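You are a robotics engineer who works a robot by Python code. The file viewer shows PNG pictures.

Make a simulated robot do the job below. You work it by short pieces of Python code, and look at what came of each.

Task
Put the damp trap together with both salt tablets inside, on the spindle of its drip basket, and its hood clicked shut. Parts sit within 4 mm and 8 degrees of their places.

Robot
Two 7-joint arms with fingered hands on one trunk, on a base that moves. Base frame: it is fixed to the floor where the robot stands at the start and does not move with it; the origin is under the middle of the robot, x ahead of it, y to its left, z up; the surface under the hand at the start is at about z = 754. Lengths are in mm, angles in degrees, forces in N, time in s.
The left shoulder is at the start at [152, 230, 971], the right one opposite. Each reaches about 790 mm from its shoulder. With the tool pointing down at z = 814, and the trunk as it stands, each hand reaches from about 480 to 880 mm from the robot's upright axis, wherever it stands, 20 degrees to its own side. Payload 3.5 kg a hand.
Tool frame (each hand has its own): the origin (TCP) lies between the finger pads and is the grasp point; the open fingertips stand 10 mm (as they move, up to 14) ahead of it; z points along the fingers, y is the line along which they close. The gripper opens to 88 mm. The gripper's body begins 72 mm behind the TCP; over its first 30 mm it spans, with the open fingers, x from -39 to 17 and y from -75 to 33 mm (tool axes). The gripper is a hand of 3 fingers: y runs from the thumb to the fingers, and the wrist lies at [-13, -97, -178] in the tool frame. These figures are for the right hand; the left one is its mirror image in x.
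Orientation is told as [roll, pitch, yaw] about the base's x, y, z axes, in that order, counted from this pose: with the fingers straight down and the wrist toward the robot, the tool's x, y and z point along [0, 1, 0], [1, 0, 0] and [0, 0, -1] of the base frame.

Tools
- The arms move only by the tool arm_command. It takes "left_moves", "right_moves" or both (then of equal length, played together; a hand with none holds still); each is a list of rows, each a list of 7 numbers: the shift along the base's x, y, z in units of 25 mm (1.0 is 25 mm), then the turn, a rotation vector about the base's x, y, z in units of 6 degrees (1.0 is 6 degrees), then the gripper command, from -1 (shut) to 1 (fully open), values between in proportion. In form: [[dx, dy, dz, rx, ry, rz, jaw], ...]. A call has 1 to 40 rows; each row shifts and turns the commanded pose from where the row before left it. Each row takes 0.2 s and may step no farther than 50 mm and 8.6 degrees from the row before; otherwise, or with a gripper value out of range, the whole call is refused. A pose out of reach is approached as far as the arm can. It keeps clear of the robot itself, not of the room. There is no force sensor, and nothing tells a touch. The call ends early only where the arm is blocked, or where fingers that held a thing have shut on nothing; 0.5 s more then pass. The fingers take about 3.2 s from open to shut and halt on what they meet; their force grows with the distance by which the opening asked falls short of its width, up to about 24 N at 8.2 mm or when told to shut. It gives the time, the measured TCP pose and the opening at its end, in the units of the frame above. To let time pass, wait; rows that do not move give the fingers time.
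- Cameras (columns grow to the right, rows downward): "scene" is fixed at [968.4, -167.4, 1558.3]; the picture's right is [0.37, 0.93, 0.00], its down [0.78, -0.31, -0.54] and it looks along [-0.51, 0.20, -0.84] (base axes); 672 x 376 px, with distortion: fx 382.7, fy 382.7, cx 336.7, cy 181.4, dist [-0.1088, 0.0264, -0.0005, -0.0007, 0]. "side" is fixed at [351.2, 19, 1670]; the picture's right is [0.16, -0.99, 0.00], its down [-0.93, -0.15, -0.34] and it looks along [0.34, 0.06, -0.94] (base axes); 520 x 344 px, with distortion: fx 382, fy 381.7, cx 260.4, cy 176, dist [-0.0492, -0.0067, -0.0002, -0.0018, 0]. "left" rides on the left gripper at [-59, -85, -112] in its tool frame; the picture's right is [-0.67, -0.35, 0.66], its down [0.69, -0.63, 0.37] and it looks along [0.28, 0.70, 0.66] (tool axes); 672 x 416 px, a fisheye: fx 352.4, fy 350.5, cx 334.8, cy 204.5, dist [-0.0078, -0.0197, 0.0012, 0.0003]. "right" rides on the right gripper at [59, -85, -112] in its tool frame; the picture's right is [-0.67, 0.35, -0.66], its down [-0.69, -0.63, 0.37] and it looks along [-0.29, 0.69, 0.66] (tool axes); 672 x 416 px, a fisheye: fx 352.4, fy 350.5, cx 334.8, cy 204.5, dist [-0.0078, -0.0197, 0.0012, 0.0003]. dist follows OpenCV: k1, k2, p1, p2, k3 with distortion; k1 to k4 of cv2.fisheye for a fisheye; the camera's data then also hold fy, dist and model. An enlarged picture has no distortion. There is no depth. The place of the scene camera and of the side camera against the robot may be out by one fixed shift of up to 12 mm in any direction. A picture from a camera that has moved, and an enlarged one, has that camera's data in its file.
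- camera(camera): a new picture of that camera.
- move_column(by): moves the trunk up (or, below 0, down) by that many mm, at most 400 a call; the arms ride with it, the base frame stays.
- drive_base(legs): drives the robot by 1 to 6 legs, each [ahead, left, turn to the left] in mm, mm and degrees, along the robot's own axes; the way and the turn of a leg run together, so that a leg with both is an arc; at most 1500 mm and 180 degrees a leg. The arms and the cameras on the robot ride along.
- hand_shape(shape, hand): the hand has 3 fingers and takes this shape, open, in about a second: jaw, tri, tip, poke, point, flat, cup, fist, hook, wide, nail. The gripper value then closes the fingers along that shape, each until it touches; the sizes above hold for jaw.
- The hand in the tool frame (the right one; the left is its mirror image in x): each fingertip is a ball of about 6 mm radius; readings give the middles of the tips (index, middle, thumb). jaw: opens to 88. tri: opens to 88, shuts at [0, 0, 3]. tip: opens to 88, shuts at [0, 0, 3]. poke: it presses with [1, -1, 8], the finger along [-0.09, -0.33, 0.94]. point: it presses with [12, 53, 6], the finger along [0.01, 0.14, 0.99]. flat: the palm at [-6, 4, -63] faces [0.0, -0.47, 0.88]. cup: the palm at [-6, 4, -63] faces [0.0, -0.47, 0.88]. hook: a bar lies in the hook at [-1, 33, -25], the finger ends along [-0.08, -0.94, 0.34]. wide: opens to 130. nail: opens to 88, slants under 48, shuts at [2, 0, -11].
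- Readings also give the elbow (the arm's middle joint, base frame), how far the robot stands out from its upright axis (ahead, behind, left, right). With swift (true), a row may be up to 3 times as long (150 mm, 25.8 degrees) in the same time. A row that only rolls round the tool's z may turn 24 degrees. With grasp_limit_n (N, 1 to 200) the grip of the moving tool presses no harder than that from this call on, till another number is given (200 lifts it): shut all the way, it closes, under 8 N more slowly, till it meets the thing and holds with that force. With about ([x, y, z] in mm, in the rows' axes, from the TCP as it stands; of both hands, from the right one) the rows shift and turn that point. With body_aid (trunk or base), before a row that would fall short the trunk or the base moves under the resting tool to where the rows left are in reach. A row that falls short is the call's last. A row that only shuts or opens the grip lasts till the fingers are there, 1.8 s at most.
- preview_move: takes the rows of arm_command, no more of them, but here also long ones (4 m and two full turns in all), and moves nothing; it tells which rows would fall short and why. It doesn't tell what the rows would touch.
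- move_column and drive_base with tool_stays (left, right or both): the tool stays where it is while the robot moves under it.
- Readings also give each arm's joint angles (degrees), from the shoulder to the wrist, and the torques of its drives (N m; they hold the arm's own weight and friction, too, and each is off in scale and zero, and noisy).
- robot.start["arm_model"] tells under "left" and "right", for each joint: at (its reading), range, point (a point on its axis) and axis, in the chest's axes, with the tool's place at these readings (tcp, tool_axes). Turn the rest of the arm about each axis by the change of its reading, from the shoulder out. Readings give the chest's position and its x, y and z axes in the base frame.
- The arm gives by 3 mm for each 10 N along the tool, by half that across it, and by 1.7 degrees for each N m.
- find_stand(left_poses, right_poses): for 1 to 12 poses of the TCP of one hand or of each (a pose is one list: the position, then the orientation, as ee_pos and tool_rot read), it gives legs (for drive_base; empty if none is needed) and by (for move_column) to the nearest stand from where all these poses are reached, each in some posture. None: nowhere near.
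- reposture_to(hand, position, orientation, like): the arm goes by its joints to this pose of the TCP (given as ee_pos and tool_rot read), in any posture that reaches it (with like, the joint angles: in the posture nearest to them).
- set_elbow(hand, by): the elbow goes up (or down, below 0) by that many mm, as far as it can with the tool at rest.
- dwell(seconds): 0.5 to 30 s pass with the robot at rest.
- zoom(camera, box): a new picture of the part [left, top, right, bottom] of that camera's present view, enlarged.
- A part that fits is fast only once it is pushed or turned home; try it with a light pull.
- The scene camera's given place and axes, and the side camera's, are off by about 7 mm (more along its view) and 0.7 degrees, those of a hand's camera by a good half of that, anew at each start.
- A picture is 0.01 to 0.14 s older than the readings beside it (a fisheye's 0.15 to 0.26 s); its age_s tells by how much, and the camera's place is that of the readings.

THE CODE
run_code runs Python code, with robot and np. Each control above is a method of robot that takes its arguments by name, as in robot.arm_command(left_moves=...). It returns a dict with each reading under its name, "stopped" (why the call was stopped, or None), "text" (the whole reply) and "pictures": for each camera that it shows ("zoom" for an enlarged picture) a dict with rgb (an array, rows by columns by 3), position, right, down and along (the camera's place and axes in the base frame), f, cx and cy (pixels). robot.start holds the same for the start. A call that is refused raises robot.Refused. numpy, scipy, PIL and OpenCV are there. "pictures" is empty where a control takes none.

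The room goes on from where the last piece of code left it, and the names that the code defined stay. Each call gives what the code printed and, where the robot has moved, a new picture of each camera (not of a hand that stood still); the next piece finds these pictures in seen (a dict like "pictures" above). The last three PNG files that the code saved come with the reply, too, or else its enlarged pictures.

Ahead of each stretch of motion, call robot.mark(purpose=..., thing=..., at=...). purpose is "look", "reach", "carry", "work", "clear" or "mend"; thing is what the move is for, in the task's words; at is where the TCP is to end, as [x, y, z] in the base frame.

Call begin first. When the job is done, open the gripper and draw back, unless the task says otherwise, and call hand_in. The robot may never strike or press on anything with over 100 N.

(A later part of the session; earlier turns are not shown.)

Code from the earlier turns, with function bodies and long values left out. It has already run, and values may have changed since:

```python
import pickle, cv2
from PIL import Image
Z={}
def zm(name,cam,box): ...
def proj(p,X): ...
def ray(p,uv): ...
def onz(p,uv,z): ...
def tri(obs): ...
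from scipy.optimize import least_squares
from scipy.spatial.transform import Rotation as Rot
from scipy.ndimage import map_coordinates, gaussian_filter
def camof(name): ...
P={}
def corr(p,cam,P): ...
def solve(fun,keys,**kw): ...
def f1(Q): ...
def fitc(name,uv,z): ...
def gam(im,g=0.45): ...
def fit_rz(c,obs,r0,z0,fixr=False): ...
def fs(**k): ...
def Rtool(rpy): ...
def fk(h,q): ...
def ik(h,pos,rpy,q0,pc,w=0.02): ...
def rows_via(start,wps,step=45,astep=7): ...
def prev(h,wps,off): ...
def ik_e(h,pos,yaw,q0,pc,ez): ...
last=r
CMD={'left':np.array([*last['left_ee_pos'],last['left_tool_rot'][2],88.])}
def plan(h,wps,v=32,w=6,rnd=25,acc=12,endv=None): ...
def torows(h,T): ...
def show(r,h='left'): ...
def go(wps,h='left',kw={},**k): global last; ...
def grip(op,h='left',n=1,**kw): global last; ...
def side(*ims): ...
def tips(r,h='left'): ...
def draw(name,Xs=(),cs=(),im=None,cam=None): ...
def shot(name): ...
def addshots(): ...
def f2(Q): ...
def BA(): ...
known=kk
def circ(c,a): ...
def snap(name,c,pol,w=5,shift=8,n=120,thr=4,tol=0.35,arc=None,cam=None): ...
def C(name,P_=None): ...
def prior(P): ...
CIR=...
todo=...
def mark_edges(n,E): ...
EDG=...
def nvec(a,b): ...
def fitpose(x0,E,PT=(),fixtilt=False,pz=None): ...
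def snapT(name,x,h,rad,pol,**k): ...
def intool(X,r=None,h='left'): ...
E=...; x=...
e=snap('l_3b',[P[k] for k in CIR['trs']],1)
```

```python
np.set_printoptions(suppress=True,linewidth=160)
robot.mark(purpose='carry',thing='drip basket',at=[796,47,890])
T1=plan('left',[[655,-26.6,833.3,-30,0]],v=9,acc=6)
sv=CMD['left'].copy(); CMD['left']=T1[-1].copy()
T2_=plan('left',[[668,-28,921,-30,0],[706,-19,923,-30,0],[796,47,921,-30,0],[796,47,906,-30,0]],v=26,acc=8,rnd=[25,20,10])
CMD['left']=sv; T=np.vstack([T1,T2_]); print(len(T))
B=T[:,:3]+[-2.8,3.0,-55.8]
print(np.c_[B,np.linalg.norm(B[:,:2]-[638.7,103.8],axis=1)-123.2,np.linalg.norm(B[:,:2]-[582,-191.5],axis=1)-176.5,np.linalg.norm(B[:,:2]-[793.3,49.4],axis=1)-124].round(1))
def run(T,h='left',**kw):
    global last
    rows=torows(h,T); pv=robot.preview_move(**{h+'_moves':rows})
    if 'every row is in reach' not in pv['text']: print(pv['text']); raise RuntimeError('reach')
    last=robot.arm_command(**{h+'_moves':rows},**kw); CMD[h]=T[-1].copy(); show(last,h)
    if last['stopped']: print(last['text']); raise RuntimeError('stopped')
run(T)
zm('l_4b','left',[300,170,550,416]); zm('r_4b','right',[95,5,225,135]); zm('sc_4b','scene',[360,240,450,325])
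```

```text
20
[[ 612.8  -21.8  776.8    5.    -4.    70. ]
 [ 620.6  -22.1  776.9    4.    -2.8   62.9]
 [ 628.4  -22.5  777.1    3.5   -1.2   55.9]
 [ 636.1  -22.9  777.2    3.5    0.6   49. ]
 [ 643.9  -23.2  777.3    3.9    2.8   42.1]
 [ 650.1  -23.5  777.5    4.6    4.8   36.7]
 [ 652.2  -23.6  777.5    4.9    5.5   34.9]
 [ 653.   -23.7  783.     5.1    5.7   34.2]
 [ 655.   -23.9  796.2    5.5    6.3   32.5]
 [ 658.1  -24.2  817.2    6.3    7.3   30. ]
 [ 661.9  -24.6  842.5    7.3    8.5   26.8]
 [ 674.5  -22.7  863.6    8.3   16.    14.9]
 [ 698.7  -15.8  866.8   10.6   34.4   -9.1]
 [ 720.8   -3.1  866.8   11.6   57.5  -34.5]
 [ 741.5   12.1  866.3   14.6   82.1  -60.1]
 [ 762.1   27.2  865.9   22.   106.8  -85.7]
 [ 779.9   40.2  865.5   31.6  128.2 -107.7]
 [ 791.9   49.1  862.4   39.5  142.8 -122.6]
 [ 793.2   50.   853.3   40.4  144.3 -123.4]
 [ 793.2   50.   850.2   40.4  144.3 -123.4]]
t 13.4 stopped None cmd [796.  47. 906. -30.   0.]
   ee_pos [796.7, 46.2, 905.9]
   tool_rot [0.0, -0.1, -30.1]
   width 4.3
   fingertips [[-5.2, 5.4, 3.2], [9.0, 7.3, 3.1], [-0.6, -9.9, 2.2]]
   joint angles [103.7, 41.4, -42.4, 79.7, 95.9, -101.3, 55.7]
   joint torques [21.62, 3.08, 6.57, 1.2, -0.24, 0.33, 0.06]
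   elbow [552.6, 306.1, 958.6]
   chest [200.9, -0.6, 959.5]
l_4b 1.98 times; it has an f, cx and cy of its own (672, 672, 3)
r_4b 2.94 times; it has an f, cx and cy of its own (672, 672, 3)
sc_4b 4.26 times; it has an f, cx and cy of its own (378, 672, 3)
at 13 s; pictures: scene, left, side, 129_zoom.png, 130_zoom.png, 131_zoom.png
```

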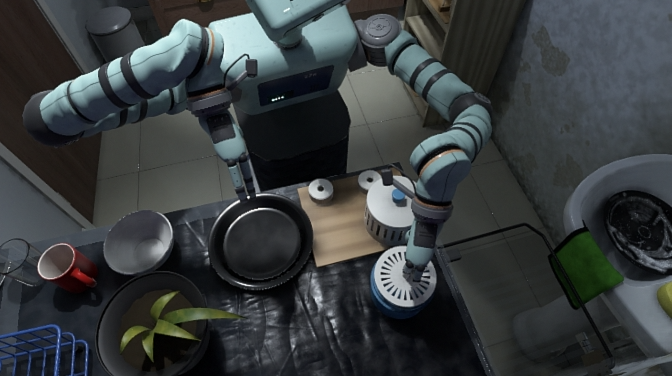

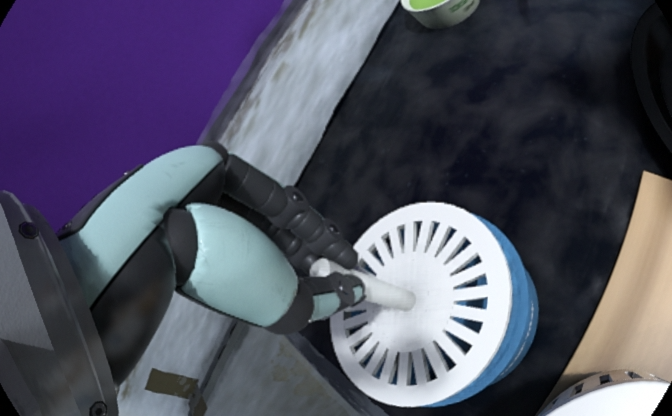

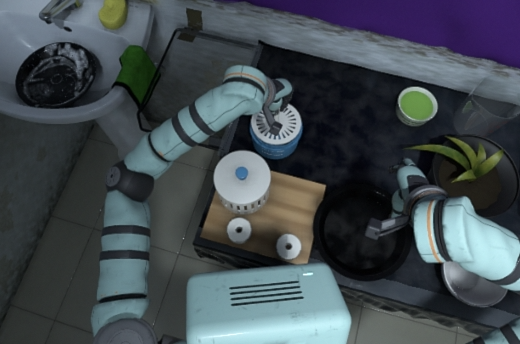

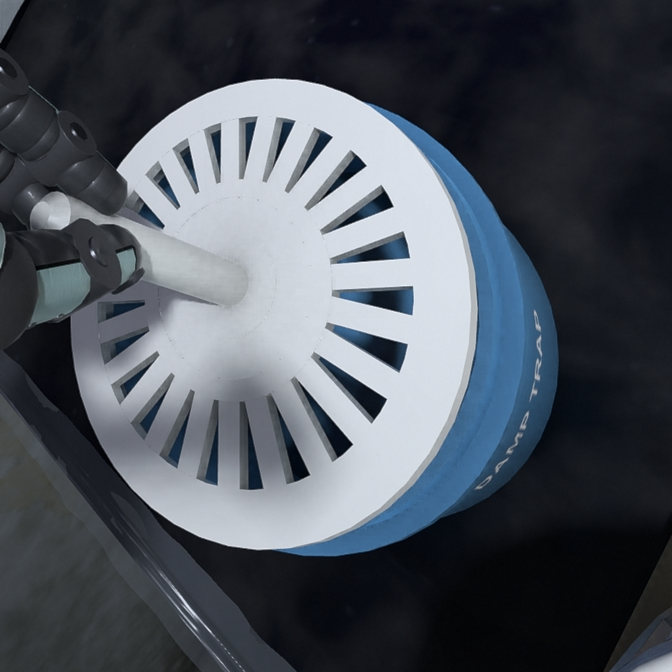

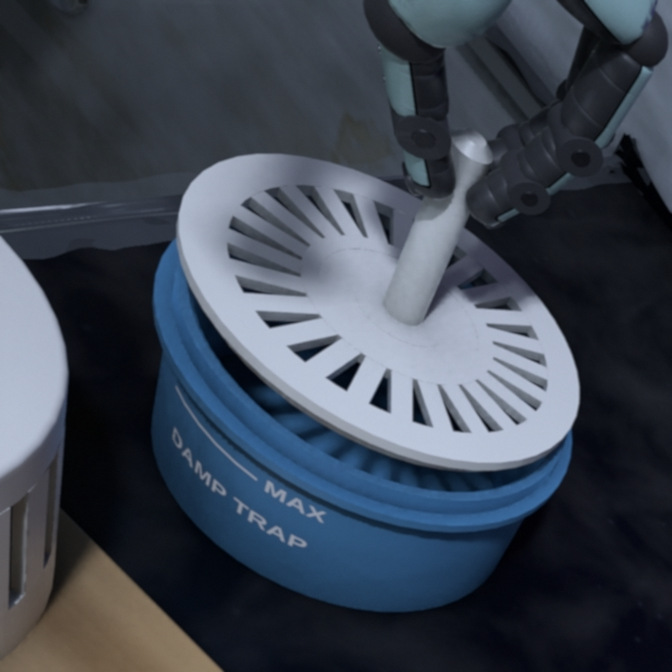

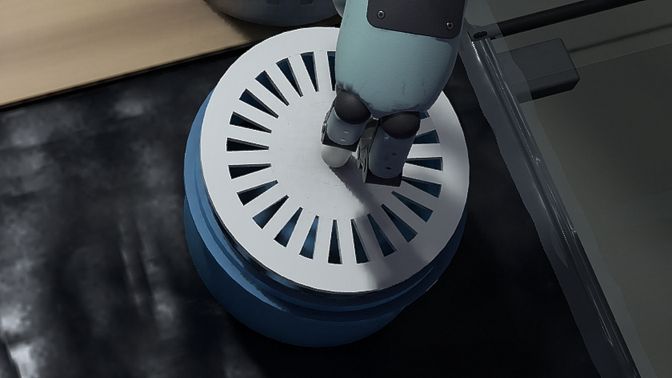

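```python
zm('si_4b','side',[240,92,310,165])
x=np.array([793,49,850,1,0])
for it in range(2):
    E=[snapT(n,x,0,P['br'],1,shift=14 if it==0 else 2,w=5 if it==0 else 3) for n in ('l_4b','r_4b','sc_4b','si_4b')]
    x,e=fitpose(x,E); print(x,e,[len(a[1]) for a in E])
for a in E: print(a[0],fitpose(x,[a]),fitpose(x,[a],fixtilt=True,pz=100))
print('fixed',fitpose(x,E[2:]))
# tub flange in each view
xt=np.array([P['ux'],P['uy'],P['uz'],0,0])
for n in ('sc_tub','si_tub','r_1tub','l_1tub','l_4b','r_4b','sc_4b','si_4b'):
    a=snapT(n,xt,-9,64.4,1,shift=0,w=6); print(n,len(a[1]),fitc(n,a[1],P['uz']-9),fitpose(xt,[a],fixtilt=True,pz=100))
Image.fromarray(side(draw('l_4b',[],[(P['ux'],P['uy'],P['uz']-9,64.4),(P['ux'],P['uy'],P['uz'],60)]),draw('si_4b',[],[(P['ux'],P['uy'],x[2],59.5)]))).save('a.png')
```

```text
si_4b 4.72 times; it has an f, cx and cy of its own (347, 520, 3)
[792.15  50.04 848.48   0.45  -0.17] 0.79 [85, 67, 91, 76]
[792.25  50.05 848.5   -0.19  -0.07] 0.43 [52, 56, 75, 81]
l_4b (array([792.1 ,  49.84, 849.88,   1.24,  -0.04]), 0.14) (array([792.46,  49.96, 848.5 ,  -0.19,  -0.07]), 0.34)
r_4b (array([791.46,  48.89, 848.62,   0.63,  -0.28]), 0.17) (array([791.91,  49.15, 848.5 ,  -0.19,  -0.07]), 0.44)
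sc_4b (array([792.39,  49.86, 851.27,   2.73,   0.29]), 0.09) (array([792.22,  50.32, 848.5 ,  -0.19,  -0.07]), 0.22)
si_4b (array([791.45,  50.03, 850.05,   0.1 ,  -0.37]), 0.17) (array([792.24,  50.07, 848.5 ,  -0.19,  -0.07]), 0.18)
fixed (array([792.17,  50.18, 848.78,  -0.1 ,  -0.34]), 0.22)
sc_tub 113 [792.9  50.1  64.7] (array([792.87,  50.04, 830.85,   0.  ,  -0.  ]), 0.31)
si_tub 110 [794.5  49.5  64.8] (array([794.47,  49.51, 830.85,  -0.  ,  -0.  ]), 0.38)
r_1tub 49 [795.2  50.4  65. ] (array([794.54,  50.01, 830.85,  -0.  ,  -0.  ]), 0.53)
l_1tub 65 [794.9  48.9  64.8] (array([794.54,  49.02, 830.85,  -0.  ,   0.  ]), 0.37)
l_4b 19 [792.4  50.2  64.3] (array([792.46,  50.22, 830.85,   0.  ,   0.  ]), 0.22)
r_4b 48 [794.   48.5  64.6] (array([793.83,  48.42, 830.85,  -0.  ,  -0.  ]), 0.19)
sc_4b 50 [792.9  50.1  64.7] (array([793.19,  49.85, 830.85,  -0.  ,   0.  ]), 0.27)
si_4b 58 [794.3  49.4  64.7] (array([794.04,  49.39, 830.85,  -0.  ,   0.  ]), 0.26)
at 13 s; pictures: a.png
```

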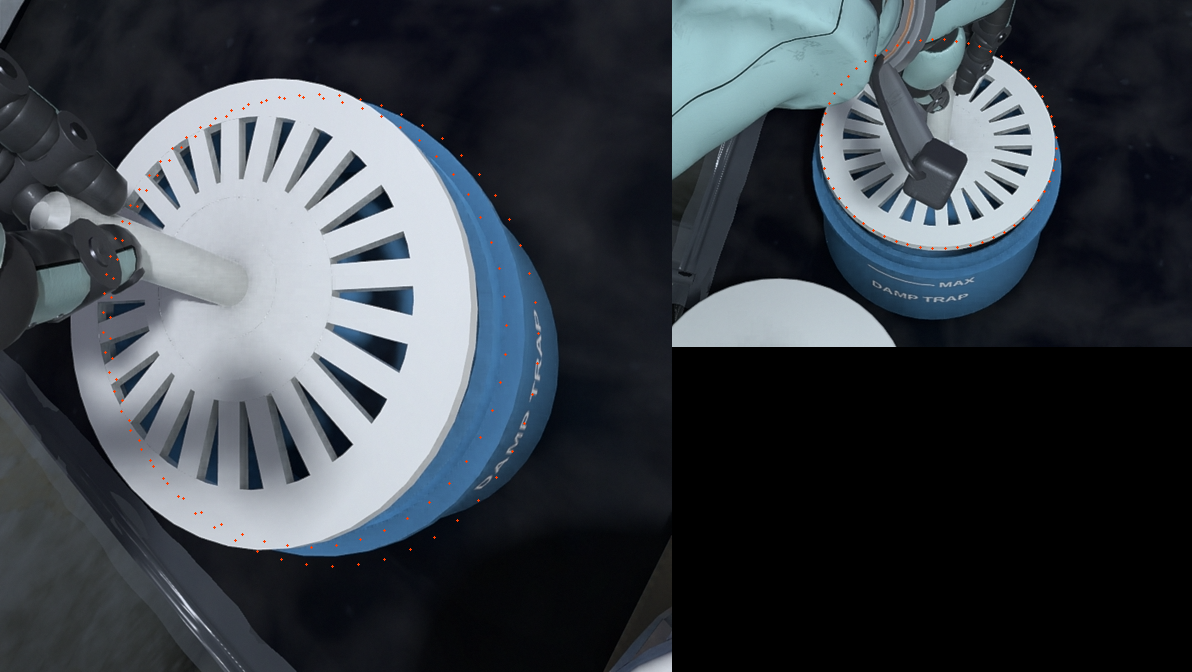

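```python
def arcs(name,x,far=True,half=80):
    d=C(name)['position']-x[:3]; az=np.degrees(np.arctan2(d[1],d[0]))+(180 if far else 0); return (az-half,az+half)
x=np.array([792,50,850,1.2,0])
for th in (3.,):
  for it in range(2):
    E=[]
    for n in ('l_4b','r_4b','sc_4b','si_4b'):
        E+= [snapT(n,x,0,P['br'],1,shift=0,w=7,arc=arcs(n,x),n=60),snapT(n,x,-th,P['br'],1,shift=0,w=2.5,arc=arcs(n,x,False,50),n=40)]
    E=[a for a in E if len(a[1])]
    x,e=fitpose(x,E); print(th,x,e,[len(a[1]) for a in E])
for n in ('l_4b','r_4b','sc_4b','si_4b'): print(n,fitpose(x,[a for a in E if a[0]==n],fixtilt=True,pz=100))
# flange
obs=[('sc_tub',[(175,160),(477,190),(350,317)]),('si_tub',[(130,150),(401,155)]),('r_tub',[(175,225),(490,500)]),('l_tub',[(511,262),(180,544)])]
print(fit_rz(xt[:2],obs,65,820))
print('rim out',fit_rz(xt[:2],[('sc_tub',[(187,150),(310,25),(470,180),(350,302)]),('si_tub',[(140,140),(265,29),(393,140),(265,256)])],61,820))
print('tub bottom',fit_rz(xt[:2],[('sc_tub',[(320,345),(230,312)]),('si_tub',[(260,317),(180,286),(350,280)]),('r_tub',[(410,606),(250,548),(142,420)]),('l_4b',[(558,365)])],60,754))
for z in (821,820,819): print(z,fitc('l_4b',[(375,106),(460,168),(505,228),(524,320),(505,435),(440,518),(335,556)],z))
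```

```text
3.0 [791.77  50.27 849.95   2.     0.89] 0.55 [42, 49, 27, 42, 37, 27, 39]
3.0 [791.77  50.36 850.07   2.16   1.1 ] 0.48 [43, 47, 20, 42, 40, 27, 39]
l_4b (array([792.7 ,  50.66, 850.07,   2.16,   1.1 ]), 0.2)
r_4b (array([791.2 ,  50.27, 850.07,   2.16,   1.1 ]), 0.36)
sc_4b (array([791.77,  50.67, 850.07,   2.16,   1.1 ]), 0.14)
si_4b (array([791.91,  49.95, 850.07,   2.16,   1.1 ]), 0.26)
(array([823. ,  64.7]), array([-0.6,  0.6, -0.7, -0.5,  0.2, -0. ,  0.1,  1. , -0.1]))
rim out (array([832.1,  60. ]), array([-0.3,  0.3,  0.3,  0.2, -0.8, -0.2,  0.2,  0.2]))
tub bottom (array([758.8,  59.3]), array([ 0.9, -0.4,  0.7, -0.1,  0.6,  0.2, -0.7,  1. , -2.1]))
821 [795.4  49.6  63.9]
820 [795.9  49.6  64.2]
819 [796.5  49.7  64.5]
at 13 s; pictures: none, as the robot has not moved
```

```python
go([[797.8,46.4,902,-30,0],[797.8,46.4,889.8,-30,0]],v=6,acc=5,rnd=3)
zm('l_5b','left',[300,170,550,416]); zm('r_5b','right',[95,5,225,135]); zm('sc_5b','scene',[360,240,450,325]); zm('si_5b','side',[240,92,310,165])
def basket(names,x):
    x=np.array(x,float)
    for it in range(3):
        E=[snapT(n,x,0,P['br'],1,shift=0,w=8 if it==0 else 4,arc=arcs(n,x,True,88),n=70) for n in names]
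        E=[a for a in E if len(a[1])]
        x,e=fitpose(x,E)
    print(x,e,[len(a[1]) for a in E])
    for a in E: print('  ',a[0],fitpose(x,[a],fixtilt=True,pz=100))
    return x
basket(('l_4b','r_4b','sc_4b','si_4b'),[792,50,850,1,0])
x=basket(('l_5b','r_5b','sc_5b','si_5b'),[793.5,49.4,834.3,0,0])
```

```text
t 14.7 stopped None cmd [797.8  46.4 889.8 -30.    0. ]
   ee_pos [796.3, 45.9, 891.3]
   tool_rot [0.0, -0.1, -30.1]
   width 4.4
   fingertips [[-5.2, 5.4, 3.2], [9.4, 6.1, 3.5], [-0.6, -9.9, 2.2]]
   joint angles [101.9, 41.2, -42.7, 80.6, 94.2, -99.7, 55.3]
   joint torques [20.21, 3.01, 5.6, 0.45, -0.2, 0.01, 0.03]
   elbow [555.3, 308.5, 951.3]
   chest [200.4, -0.7, 959.6]
l_5b 1.98 times; it has an f, cx and cy of its own (672, 672, 3)
r_5b 2.94 times; it has an f, cx and cy of its own (672, 672, 3)
sc_5b 4.26 times; it has an f, cx and cy of its own (378, 672, 3)
si_5b 4.72 times; it has an f, cx and cy of its own (347, 520, 3)
[792.41  50.26 850.53   3.58   1.15] 0.45 [45, 62, 50, 34]
   l_4b (array([793.38,  50.61, 850.53,   3.58,   1.15]), 0.33)
   r_4b (array([792.21,  50.07, 850.53,   3.58,   1.15]), 0.29)
   sc_4b (array([792.25,  50.47, 850.53,   3.58,   1.15]), 0.12)
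   si_4b (array([792.46,  50.29, 850.53,   3.58,   1.15]), 0.13)
[795.23  50.11 836.64   2.27   3.31] 0.57 [36, 35, 32, 30]
   l_5b (array([795.95,  50.44, 836.64,   2.27,   3.31]), 0.21)
   r_5b (array([794.71,  50.03, 836.64,   2.27,   3.31]), 0.56)
   sc_5b (array([795.2 ,  50.86, 836.64,   2.27,   3.31]), 0.38)
   si_5b (array([794.97,  49.93, 836.64,   2.27,   3.31]), 0.17)
at 15 s; pictures: scene, left, side, 137_zoom.png, 138_zoom.png, 139_zoom.png
```

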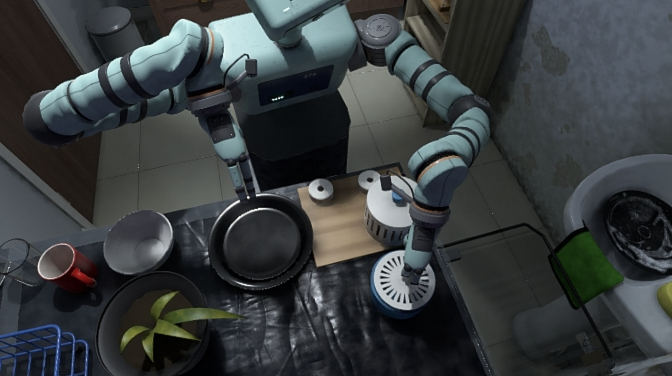

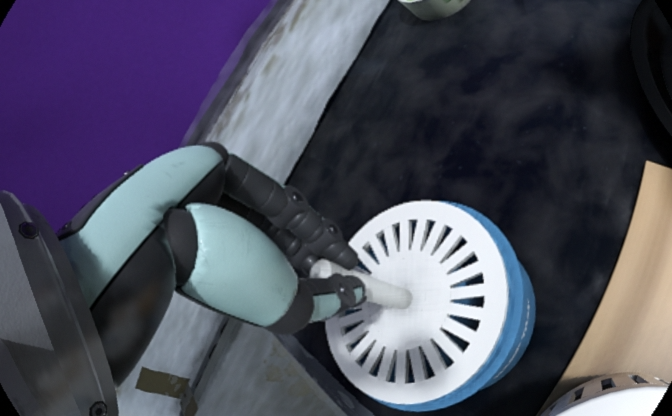

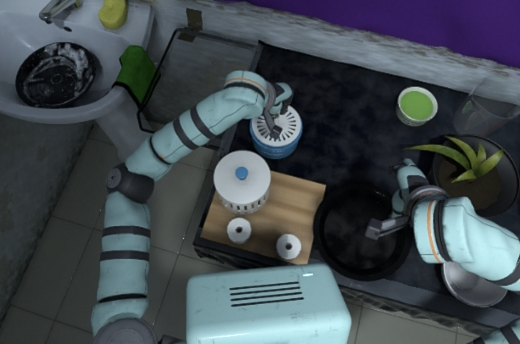

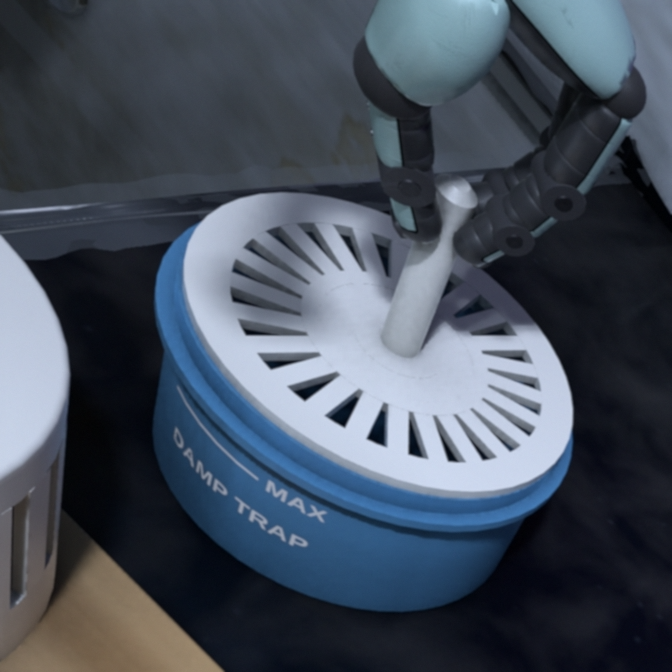

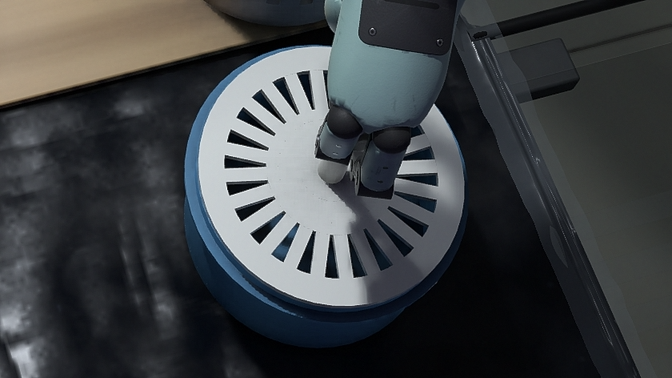

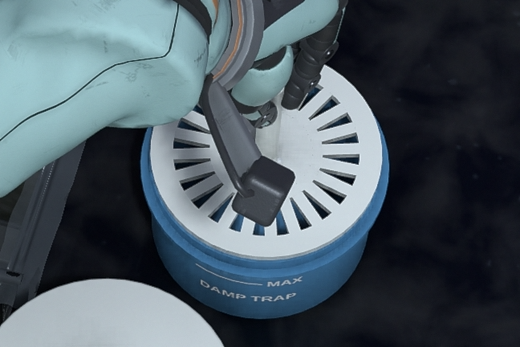

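```python
def snap_top(name,x,rad,h=0,n=120,win=3.0,frac=0.06):
    """first significant drop in brightness going outward: the edge of a bright top face"""
    nn=nvec(*x[3:]); R=Rot.align_vectors([nn],[[0,0,1]])[0].as_matrix(); c=C(name)
    g=gaussian_filter(Z[name]['rgb'].astype(float).mean(2),0.8); H,W=g.shape; out=[]
    rs=np.arange(-win,win,.04)
    for a in np.linspace(0,2*np.pi,n,endpoint=False):
        u=proj(c,x[:3]+np.c_[(rad+rs)*np.cos(a),(rad+rs)*np.sin(a),np.full(len(rs),h)]@R.T)
        if u.min()<2 or u[:,0].max()>W-3 or u[:,1].max()>H-3: continue
        v=map_coordinates(g,[u[:,1],u[:,0]],order=1); pp=np.linalg.norm(u[1]-u[0])
        col=Z[name]['rgb'][int(u[0,1]),int(u[0,0])].astype(float)
        if v[0]<90 or col[0]<.78*col[2]: continue
        d=-np.gradient(gaussian_filter(v,.5/pp))/pp/v[0]
        k=[i for i in range(1,len(d)-1) if d[i]>frac*.5 and d[i]>=d[i-1] and d[i]>d[i+1]]
        if k: out.append(u[k[0]])
    return (name,np.array(out).reshape(-1,2),h,rad)
def resid(a,x):
    c=C(a[0]); n=nvec(*x[3:]); o=x[:3]+a[2]*n; d=ray(c,a[1]); t=((o-c['position'])@n)/(d@n)
    return np.linalg.norm(c['position']+d*t[:,None]-o,axis=1)-a[3]
def disc(names,x,rad,win=3.,ver=True):
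    x=np.array(x,float)
    for it in range(3):
        E=[snap_top(n,x,rad,win=win if it==0 else min(win,2.)) for n in names]; E=[a for a in E if len(a[1])>10]
        x,e=fitpose(x,E)
    E=[(a[0],a[1][np.abs(resid(a,x))<1.3],a[2],a[3]) for a in E]; x,e=fitpose(x,E)
    print(x,e,[len(a[1]) for a in E])
    if ver:
        for a in E: print('  ',a[0],fitpose(x,[a],fixtilt=True,pz=100),fitpose(x,[a]))
    return x,E
disc(('l_4b','r_4b','sc_4b','si_4b'),[792,50,850,1,0],P['br'])
x,E=disc(('l_5b','r_5b','sc_5b','si_5b'),[794.5,49.6,835.5,0,0],P['br'])
Image.fromarray(np.vstack([side(*[mark_edges(a[0],[a[1]]) for a in E[:2]]),np.pad(side(*[mark_edges(a[0],[a[1]]) for a in E[2:]]),((0,0),(0,152),(0,0)))])).save('a.png')
print('tub shift',cv2.phaseCorrelate(Z['si_4b']['rgb'][262:330,160:360].astype(np.float32).mean(2),Z['si_5b']['rgb'][262:330,160:360].astype(np.float32).mean(2)))
```

```text
[792.35  49.86 849.82   2.55   0.2 ] 0.51 [79, 107, 94, 89]
   l_4b (array([793.43,  49.99, 849.82,   2.55,   0.2 ]), 0.42) (array([794.19,  49.81, 849.37,   3.13,  -0.24]), 0.3)
   r_4b (array([792.18,  49.29, 849.82,   2.55,   0.2 ]), 0.28) (array([791.56,  48.81, 850.48,   3.08,  -0.17]), 0.1)
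   sc_4b (array([791.94,  50.28, 849.82,   2.55,   0.2 ]), 0.12) (array([792.19,  50.03, 850.79,   2.75,   0.09]), 0.05)
   si_4b (array([792.42,  50.01, 849.82,   2.55,   0.2 ]), 0.3) (array([791.17,  49.95, 852.37,   2.75,  -0.19]), 0.27)
[795.06  49.05 834.96  -0.26   1.86] 0.59 [82, 84, 74, 87]
   l_5b (array([795.73,  48.83, 834.96,  -0.26,   1.86]), 0.39) (array([796.59,  48.04, 834.34,   0.03,  -0.01]), 0.05)
   r_5b (array([794.66,  48.55, 834.96,  -0.26,   1.86]), 0.64) (array([795.23,  48.25, 833.87,  -0.03,   0.03]), 0.09)
   sc_5b (array([794.73,  49.44, 834.96,  -0.26,   1.86]), 0.28) (array([794.74,  49.44, 836.19,   0.01,   0.17]), 0.05)
   si_5b (array([795.09,  49.28, 834.96,  -0.26,   1.86]), 0.33) (array([794.51,  49.3 , 836.49,  -0.  ,   0.1 ]), 0.18)
tub shift ((-0.1868192300667033, -0.3882566998118264), 0.8998536871539222)
at 15 s; pictures: a.png
```

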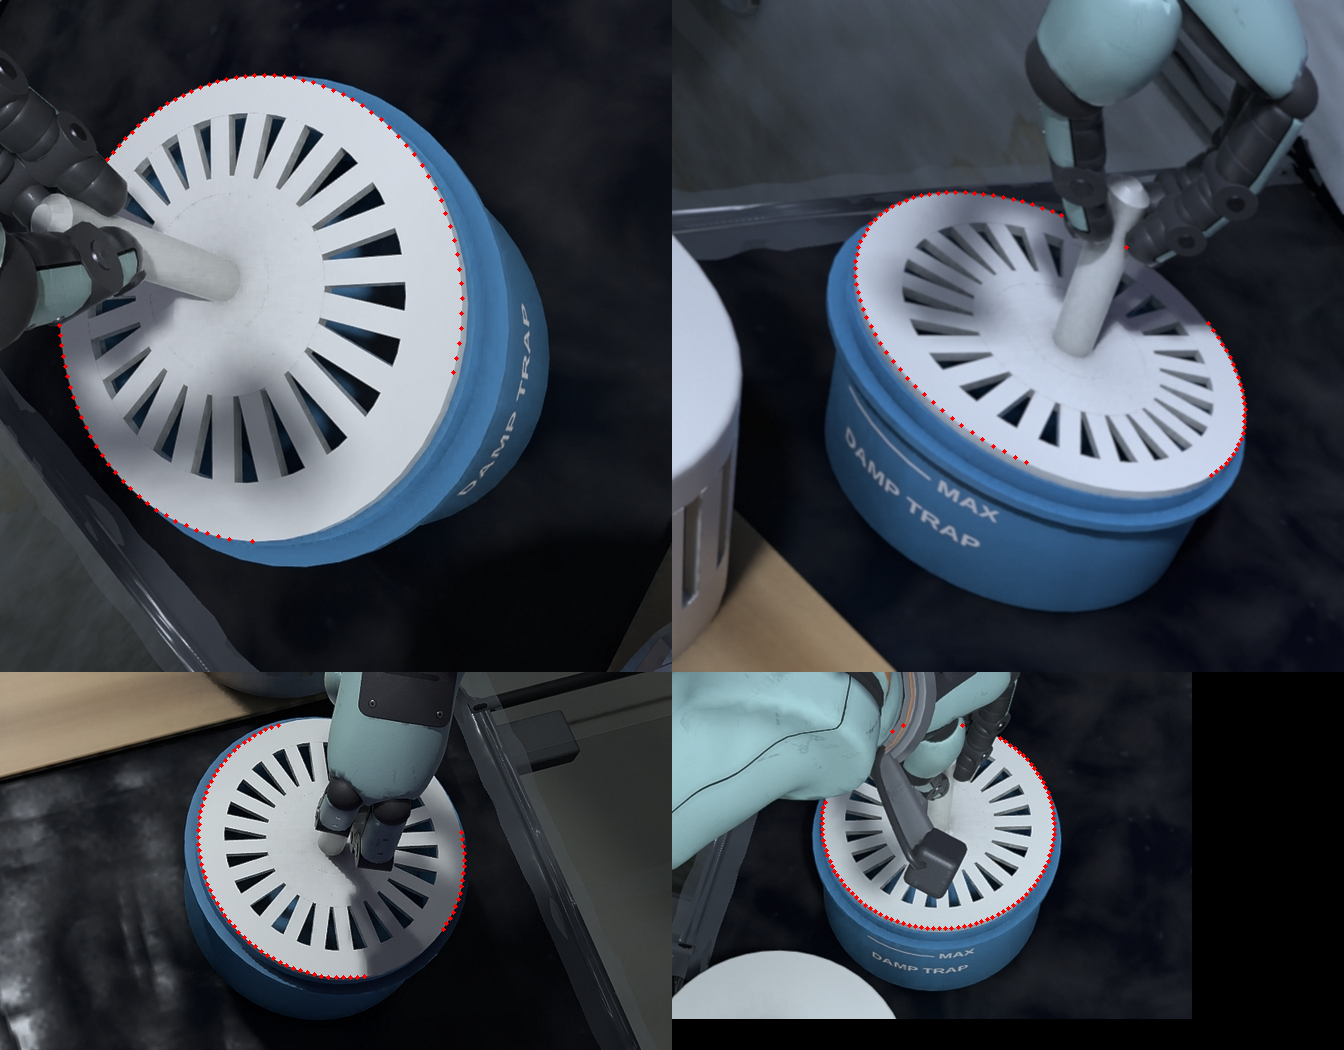

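```python
run(np.array([[795.9,46.4,890.2,-30,0]]))
zm('l_6b','left',[300,170,550,416]); zm('sc_6b','scene',[360,240,450,325]); zm('si_6b','side',[240,92,310,165])
x,E=disc(('l_6b','sc_6b','si_6b'),[794,49.4,835.5,0,0],P['br'])
print('tub shift',cv2.phaseCorrelate(Z['si_4b']['rgb'][262:330,160:360].astype(np.float32).mean(2),Z['si_6b']['rgb'][262:330,160:360].astype(np.float32).mean(2)))
```

```text
t 15.4 stopped None cmd [795.9  46.4 890.2 -30.    0. ]
   ee_pos [795.8, 47.2, 892.2]
   tool_rot [0.1, 0.0, -30.1]
   width 4.7
   fingertips [[-5.2, 5.4, 3.2], [9.3, 6.5, 3.0], [0.1, -9.4, 2.2]]
   joint angles [101.8, 41.5, -42.7, 81.2, 94.3, -99.9, 55.7]
   joint torques [19.98, 3.13, 5.68, 1.33, 0.18, 0.18, 0.09]
   elbow [552.5, 312.5, 947.5]
   chest [200.7, -0.6, 959.5]
l_6b 1.98 times; it has an f, cx and cy of its own (672, 672, 3)
sc_6b 4.26 times; it has an f, cx and cy of its own (378, 672, 3)
si_6b 4.72 times; it has an f, cx and cy of its own (347, 520, 3)
[794.19  49.84 836.15   0.04   2.07] 0.49 [73, 85, 85]
   l_6b (array([794.46,  49.24, 836.15,   0.04,   2.07]), 0.36) (array([795.96,  48.23, 834.61,  -0.08,   0.15]), 0.05)
   sc_6b (array([794.34,  50.06, 836.15,   0.04,   2.07]), 0.37) (array([794.1 ,  50.31, 836.14,   0.2 ,  -0.15]), 0.08)
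   si_6b (array([793.88,  50.05, 836.15,   0.04,   2.07]), 0.33) (array([794.07,  50.15, 836.28,  -0.09,   0.16]), 0.22)
tub shift ((0.3046901239373909, -0.3463027465844064), 0.9664169316821628)
at 15 s; pictures: scene, side, 143_zoom.png, 144_zoom.png, 145_zoom.png
```

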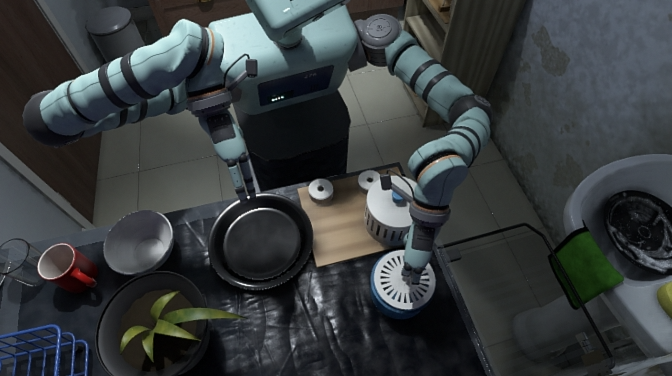

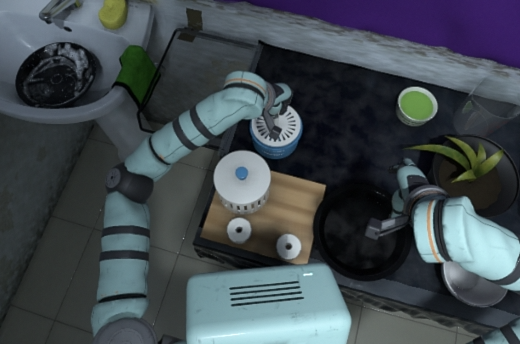

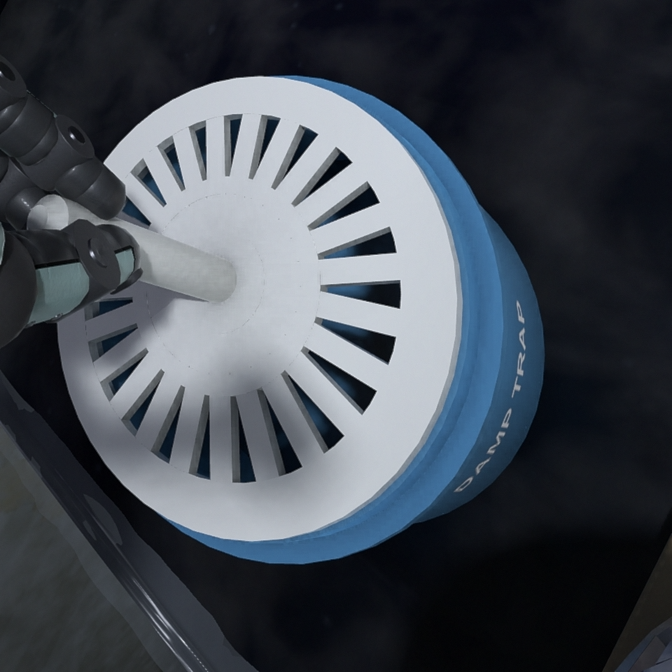

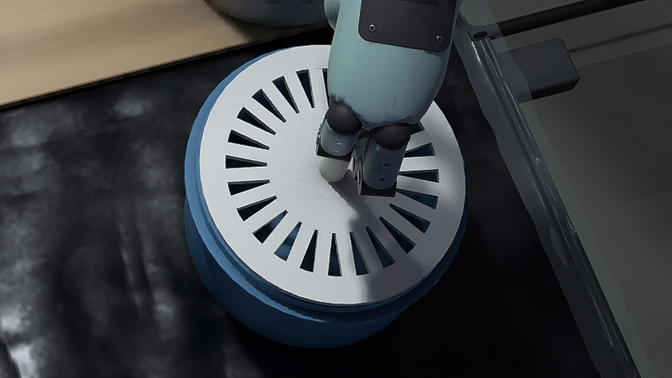

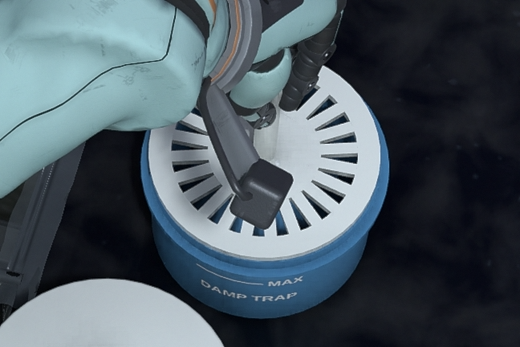

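```python
robot.mark(purpose='clear',thing='drip basket',at=[796,46,930])
grip(32)
robot.mark(purpose='reach',thing='salt tablet',at=[514.6,-25.8,781])
go([[795.9,46.4,945,-30,46],[620,-12,915,-42,72],[514.6,-25.8,870,-50,78],[514.6,-25.8,822,-50,78]],v=40,rnd=[20,40,30])
zm('l_7t','left',[300,200,480,380]); zm('sc_7b','scene',[360,240,450,325]); zm('si_7b','side',[240,92,310,165])
x,E=disc(('sc_7b','si_7b'),[794,49.4,835.5,0,0],P['br'])
for c,p in (('trs',1),('trh',-1)):
    e=snap('l_7t',[P[k] for k in CIR[c]],p,shift=14); print(c,len(e),fitc('l_7t',e,P['tsz']))
```

```text
t 16.8 stopped None cmd [795.9  46.4 890.2 -30.   32. ]
   ee_pos [796.0, 46.1, 891.6]
   tool_rot [0.0, 0.0, -30.0]
   width 32.0
   fingertips [[-4.4, 22.1, 2.6], [9.9, 22.8, 2.6], [0.0, -22.2, 1.8]]
   joint angles [101.8, 41.4, -42.7, 81.2, 94.3, -99.8, 55.7]
   joint torques [21.44, 3.34, 6.48, 1.04, -0.18, 0.34, 0.06]
   elbow [551.6, 304.3, 949.5]
   chest [200.8, -0.6, 959.5]
t 19.8 stopped None cmd [514.6 -25.8 822.  -50.   78. ]
   ee_pos [514.0, -25.8, 823.1]
   tool_rot [0.0, 0.3, -49.8]
   width 77.7
   fingertips [[-5.0, 45.4, 3.8], [9.2, 45.1, 4.3], [-0.5, -46.3, 1.0]]
   joint angles [97.8, 42.4, -54.6, 137.1, 95.9, -106.7, 95.1]
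   joint torques [15.35, 2.05, 6.37, -0.21, -0.33, 0.1, 0.01]
   elbow [547.9, 318.1, 927.0]
   chest [199.2, -0.3, 961.6]
l_7t 3.15 times; it has an f, cx and cy of its own (672, 672, 3)
sc_7b 4.26 times; it has an f, cx and cy of its own (378, 672, 3)
si_7b 4.72 times; it has an f, cx and cy of its own (347, 520, 3)
[793.86  50.04 836.35  -0.17  -0.14] 0.1 [120, 120]
   sc_7b (array([793.89,  50.08, 836.35,  -0.17,  -0.14]), 0.1) (array([793.99,  50.  , 836.7 ,   0.06,   0.1 ]), 0.08)
   si_7b (array([793.84,  49.99, 836.35,  -0.17,  -0.14]), 0.09) (array([793.71,  49.98, 836.59,  -0.2 ,  -0.15]), 0.08)
trs 74 [512.  -23.5  28. ]
trh 117 [511.9 -23.4   6.9]
at 20 s; pictures: scene, left, side, 150_zoom.png, 151_zoom.png, 152_zoom.png
```

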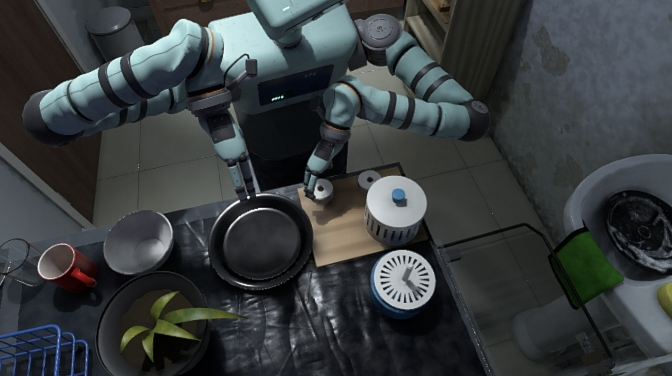

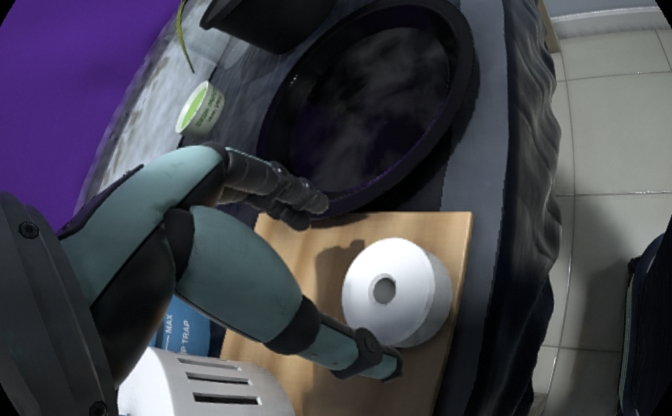

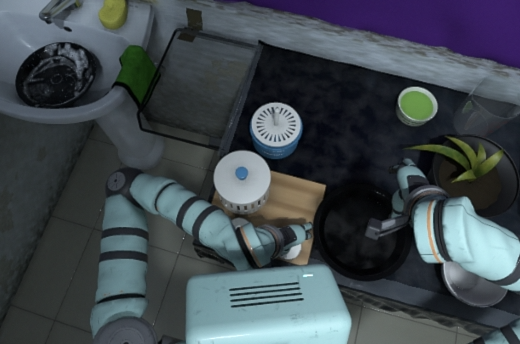

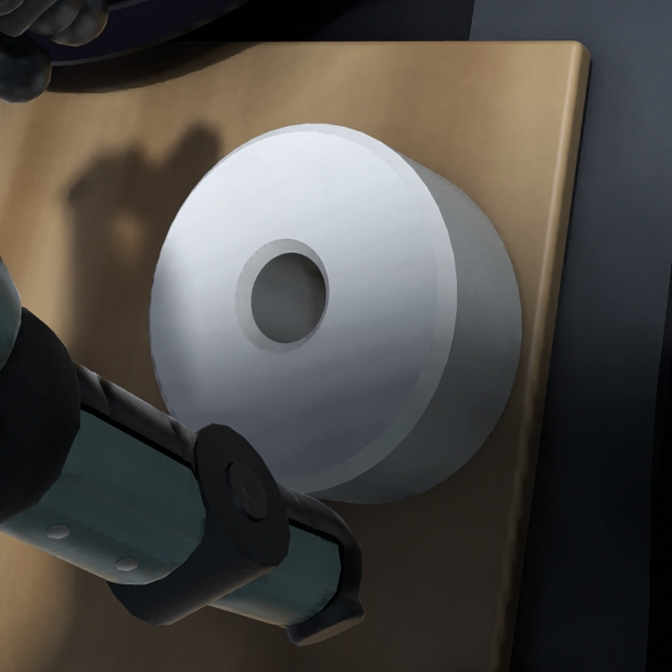

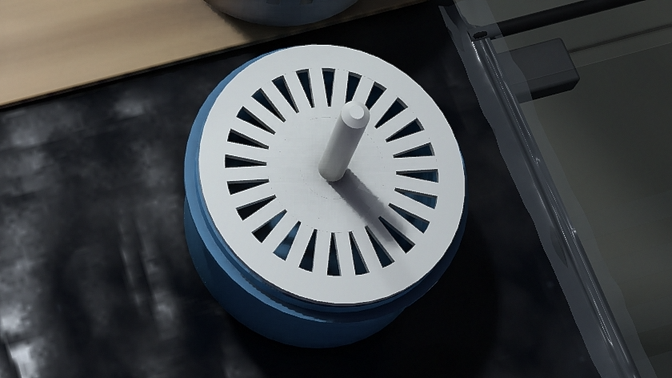

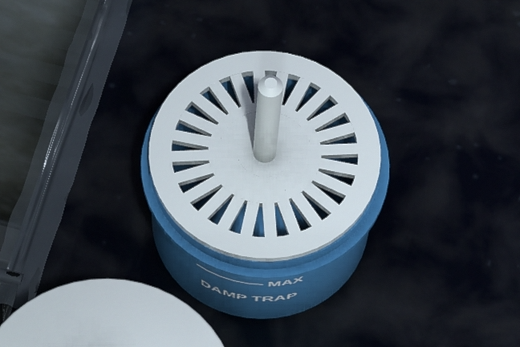

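```python
print(Z['l_7t']['position'],Z['l_7t']['age_s'])
zm('l_7t','left',[300,200,480,380]); print(Z['l_7t']['position'],Z['l_7t']['age_s'])
for c,p in (('trs',1),('trh',-1)):
    e=snap('l_7t',[P[k] for k in CIR[c]],p,shift=14,w=7); print(c,len(e),fitc('l_7t',e,P['tsz']),fitpose([514,-24,788,0,0],[('l_7t',e,0,P[CIR[c][3]])]))
r=robot.camera(camera='left'); print(r['text']); print(r.keys())
```

```text
[415.2   1.5 933.4] 0.218
l_7t 3.15 times; it has an f, cx and cy of its own (672, 672, 3)
[415.2   1.5 933.4] 0.218
trs 88 [511.9 -23.5  28. ] (array([515.46, -24.23, 783.27,   0.14,   0.2 ]), 0.06)
trh 118 [511.9 -23.4   6.9] (array([515.44, -24.24, 783.25,  -0.87,   0.3 ]), 0.05)
taken
dict_keys(['stopped', 'text', 'taken', 'pictures'])
at 20 s; pictures: 154_zoom.png
```

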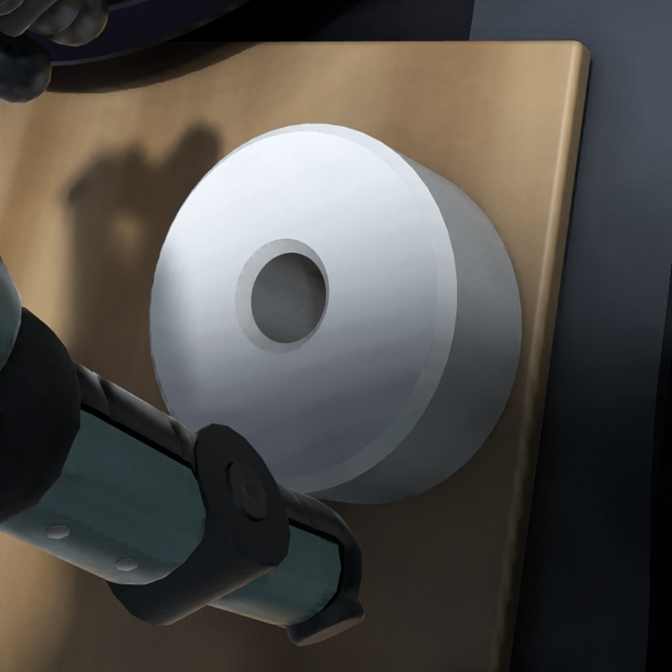

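```python
robot.mark(purpose='reach',thing='salt tablet',at=[516,-25.7,778])
go([[516,-25.7,778,-50,76]],v=18,acc=8)
grip(0,grasp_limit_n=12)
zm('l_8t','left',[260,170,440,350])
```

```text
t 21.1 stopped None cmd [516.  -25.7 778.  -50.   76. ]
   ee_pos [514.3, -24.0, 778.4]
   tool_rot [-0.1, 0.3, -49.8]
   width 75.4
   fingertips [[-4.8, 43.7, 3.4], [8.8, 45.2, 3.0], [0.3, -44.0, 1.8]]
   joint angles [89.6, 40.5, -57.5, 137.3, 86.2, -106.2, 92.4]
   joint torques [15.66, 1.69, 5.93, 0.83, -0.41, 0.07, 0.07]
   elbow [537.3, 323.4, 884.9]
   chest [199.4, -0.7, 962.4]
t 22.9 stopped None cmd [516.  -25.7 778.  -50.    0. ]
   ee_pos [514.4, -24.1, 778.5]
   tool_rot [0.0, 0.3, -49.8]
   width 50.4
   fingertips [[-5.1, 32.2, 3.1], [9.0, 32.0, 3.1], [-0.1, -31.3, 2.3]]
   joint angles [89.6, 40.5, -57.6, 137.3, 86.2, -106.2, 92.4]
   joint torques [15.5, 1.7, 6.02, 0.57, -0.4, 0.0, 0.05]
   elbow [537.3, 323.4, 884.9]
   chest [199.4, -0.8, 962.4]
l_8t 3.41 times; it has an f, cx and cy of its own (672, 672, 3)
at 23 s; pictures: scene, left, side, 159_zoom.png
```

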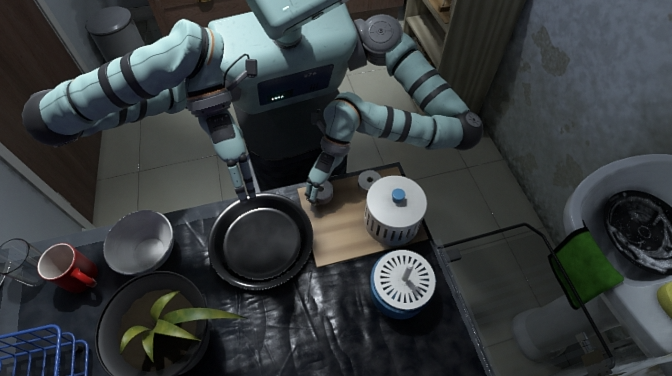

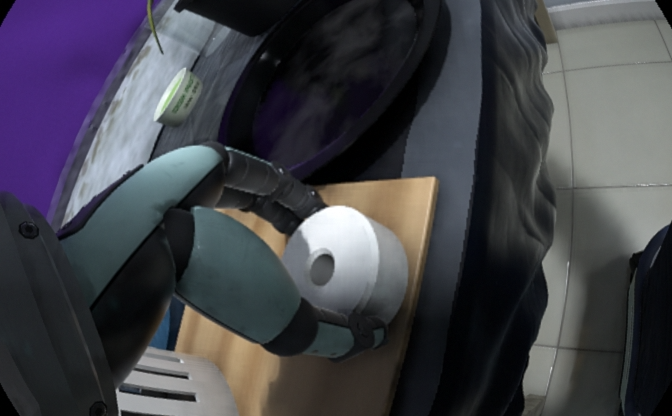

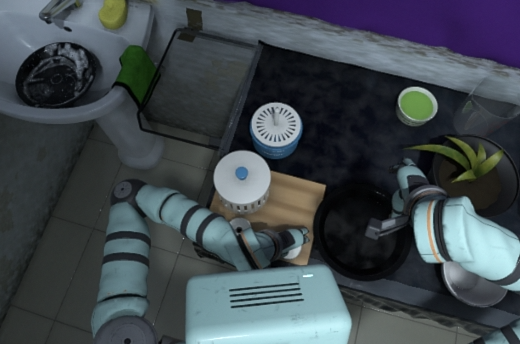

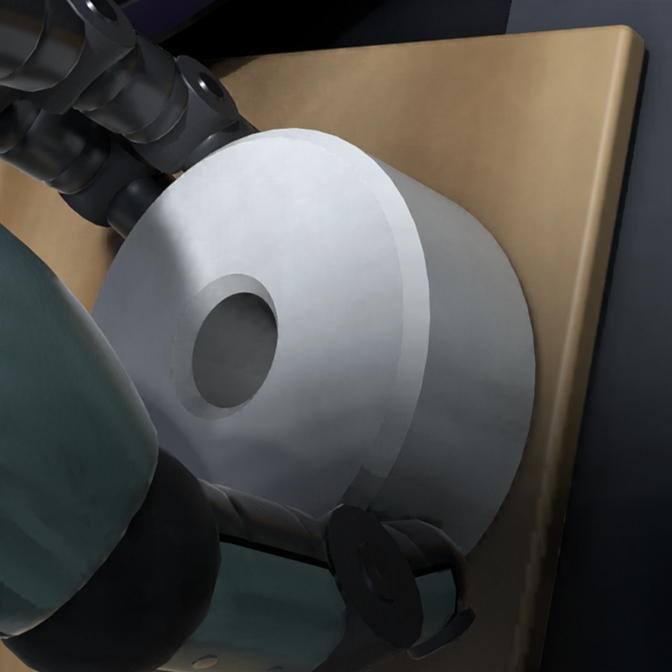

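```python
def tablet(name,x,shift=16):
    x=np.array(x,float)
    for it in range(3):
        E=[snapT(name,x,0,P['tsr'],1,shift=shift if it==0 else 0,w=7 if it==0 else 4,tol=.2),snapT(name,x,0,P['thr'],-1,shift=shift if it==0 else 0,w=5 if it==0 else 4,tol=.15)]
        E=[a for a in E if len(a[1])]
        x,e=fitpose(x,E)
    print(name,x,e,[len(a[1]) for a in E],'in tool',intool(x[:3])); return x,E
x,E=tablet('l_8t',[515.4,-24.2,783.5,0,0],25)
Image.fromarray(mark_edges('l_8t',[a[1] for a in E])).save('a.png')
print(Z['l_8t']['position'],intool(Z['l_8t']['position']))
```

```text
l_8t [515.96 -25.07 787.22  -0.44   0.28] 0.08 [60, 119] in tool [ 0.6  1.7 -8.7]
[415.3   1.1 890.8] [ -59.4  -83.8 -111.9]
at 23 s; pictures: a.png
```

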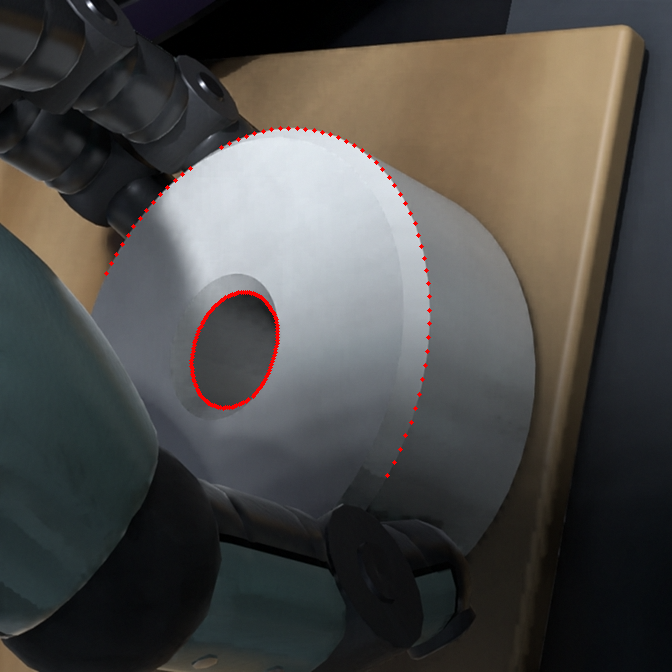

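```python
robot.mark(purpose='carry',thing='salt tablet',at=[795,47.4,852])
go([[516,-25.7,872,-50,0],[700,18,945,-34,0],[794.8,47.4,945,-30,0],[794.8,47.4,926,-30,0]],v=36,acc=10,rnd=[45,40,10])
zm('l_9t','left',[260,170,440,350]); zm('r_9t','right',[105,0,235,130]); zm('sc_9t','scene',[370,250,450,320]); zm('si_9t','side',[240,85,310,155])
x,E=tablet('l_9t',[*(np.array(last['left_ee_pos'])+[1,.6,8.8]),0,0],20)
Image.fromarray(side(Z['l_9t']['rgb'],Z['r_9t']['rgb'])).save('a.png'); Image.fromarray(side(Z['sc_9t']['rgb'],Z['si_9t']['rgb'])).save('b.png')
```

```text
t 26.2 stopped None cmd [794.8  47.4 926.  -30.    0. ]
   ee_pos [796.2, 47.4, 926.7]
   tool_rot [-0.2, 0.3, -29.9]
   width 49.5
   fingertips [[-5.1, 31.0, 3.2], [9.2, 31.4, 2.9], [-0.6, -31.9, 3.5]]
   joint angles [105.6, 40.9, -41.5, 77.7, 98.2, -103.8, 56.0]
   joint torques [22.18, 3.65, 6.7, 1.42, -0.29, 0.45, 0.09]
   elbow [552.6, 302.0, 970.7]
   chest [199.8, -0.6, 961.5]
l_9t 3.41 times; it has an f, cx and cy of its own (672, 672, 3)
r_9t 3.05 times; it has an f, cx and cy of its own (672, 672, 3)
sc_9t 5.16 times; it has an f, cx and cy of its own (378, 672, 3)
si_9t 4.92 times; it has an f, cx and cy of its own (347, 520, 3)
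l_9t [797.39  49.53 934.87   0.2    1.42] 0.11 [63, 81] in tool [ 2.4 -0.1 -8.2]
at 26 s; pictures: scene, left, side, a.png, b.png
```

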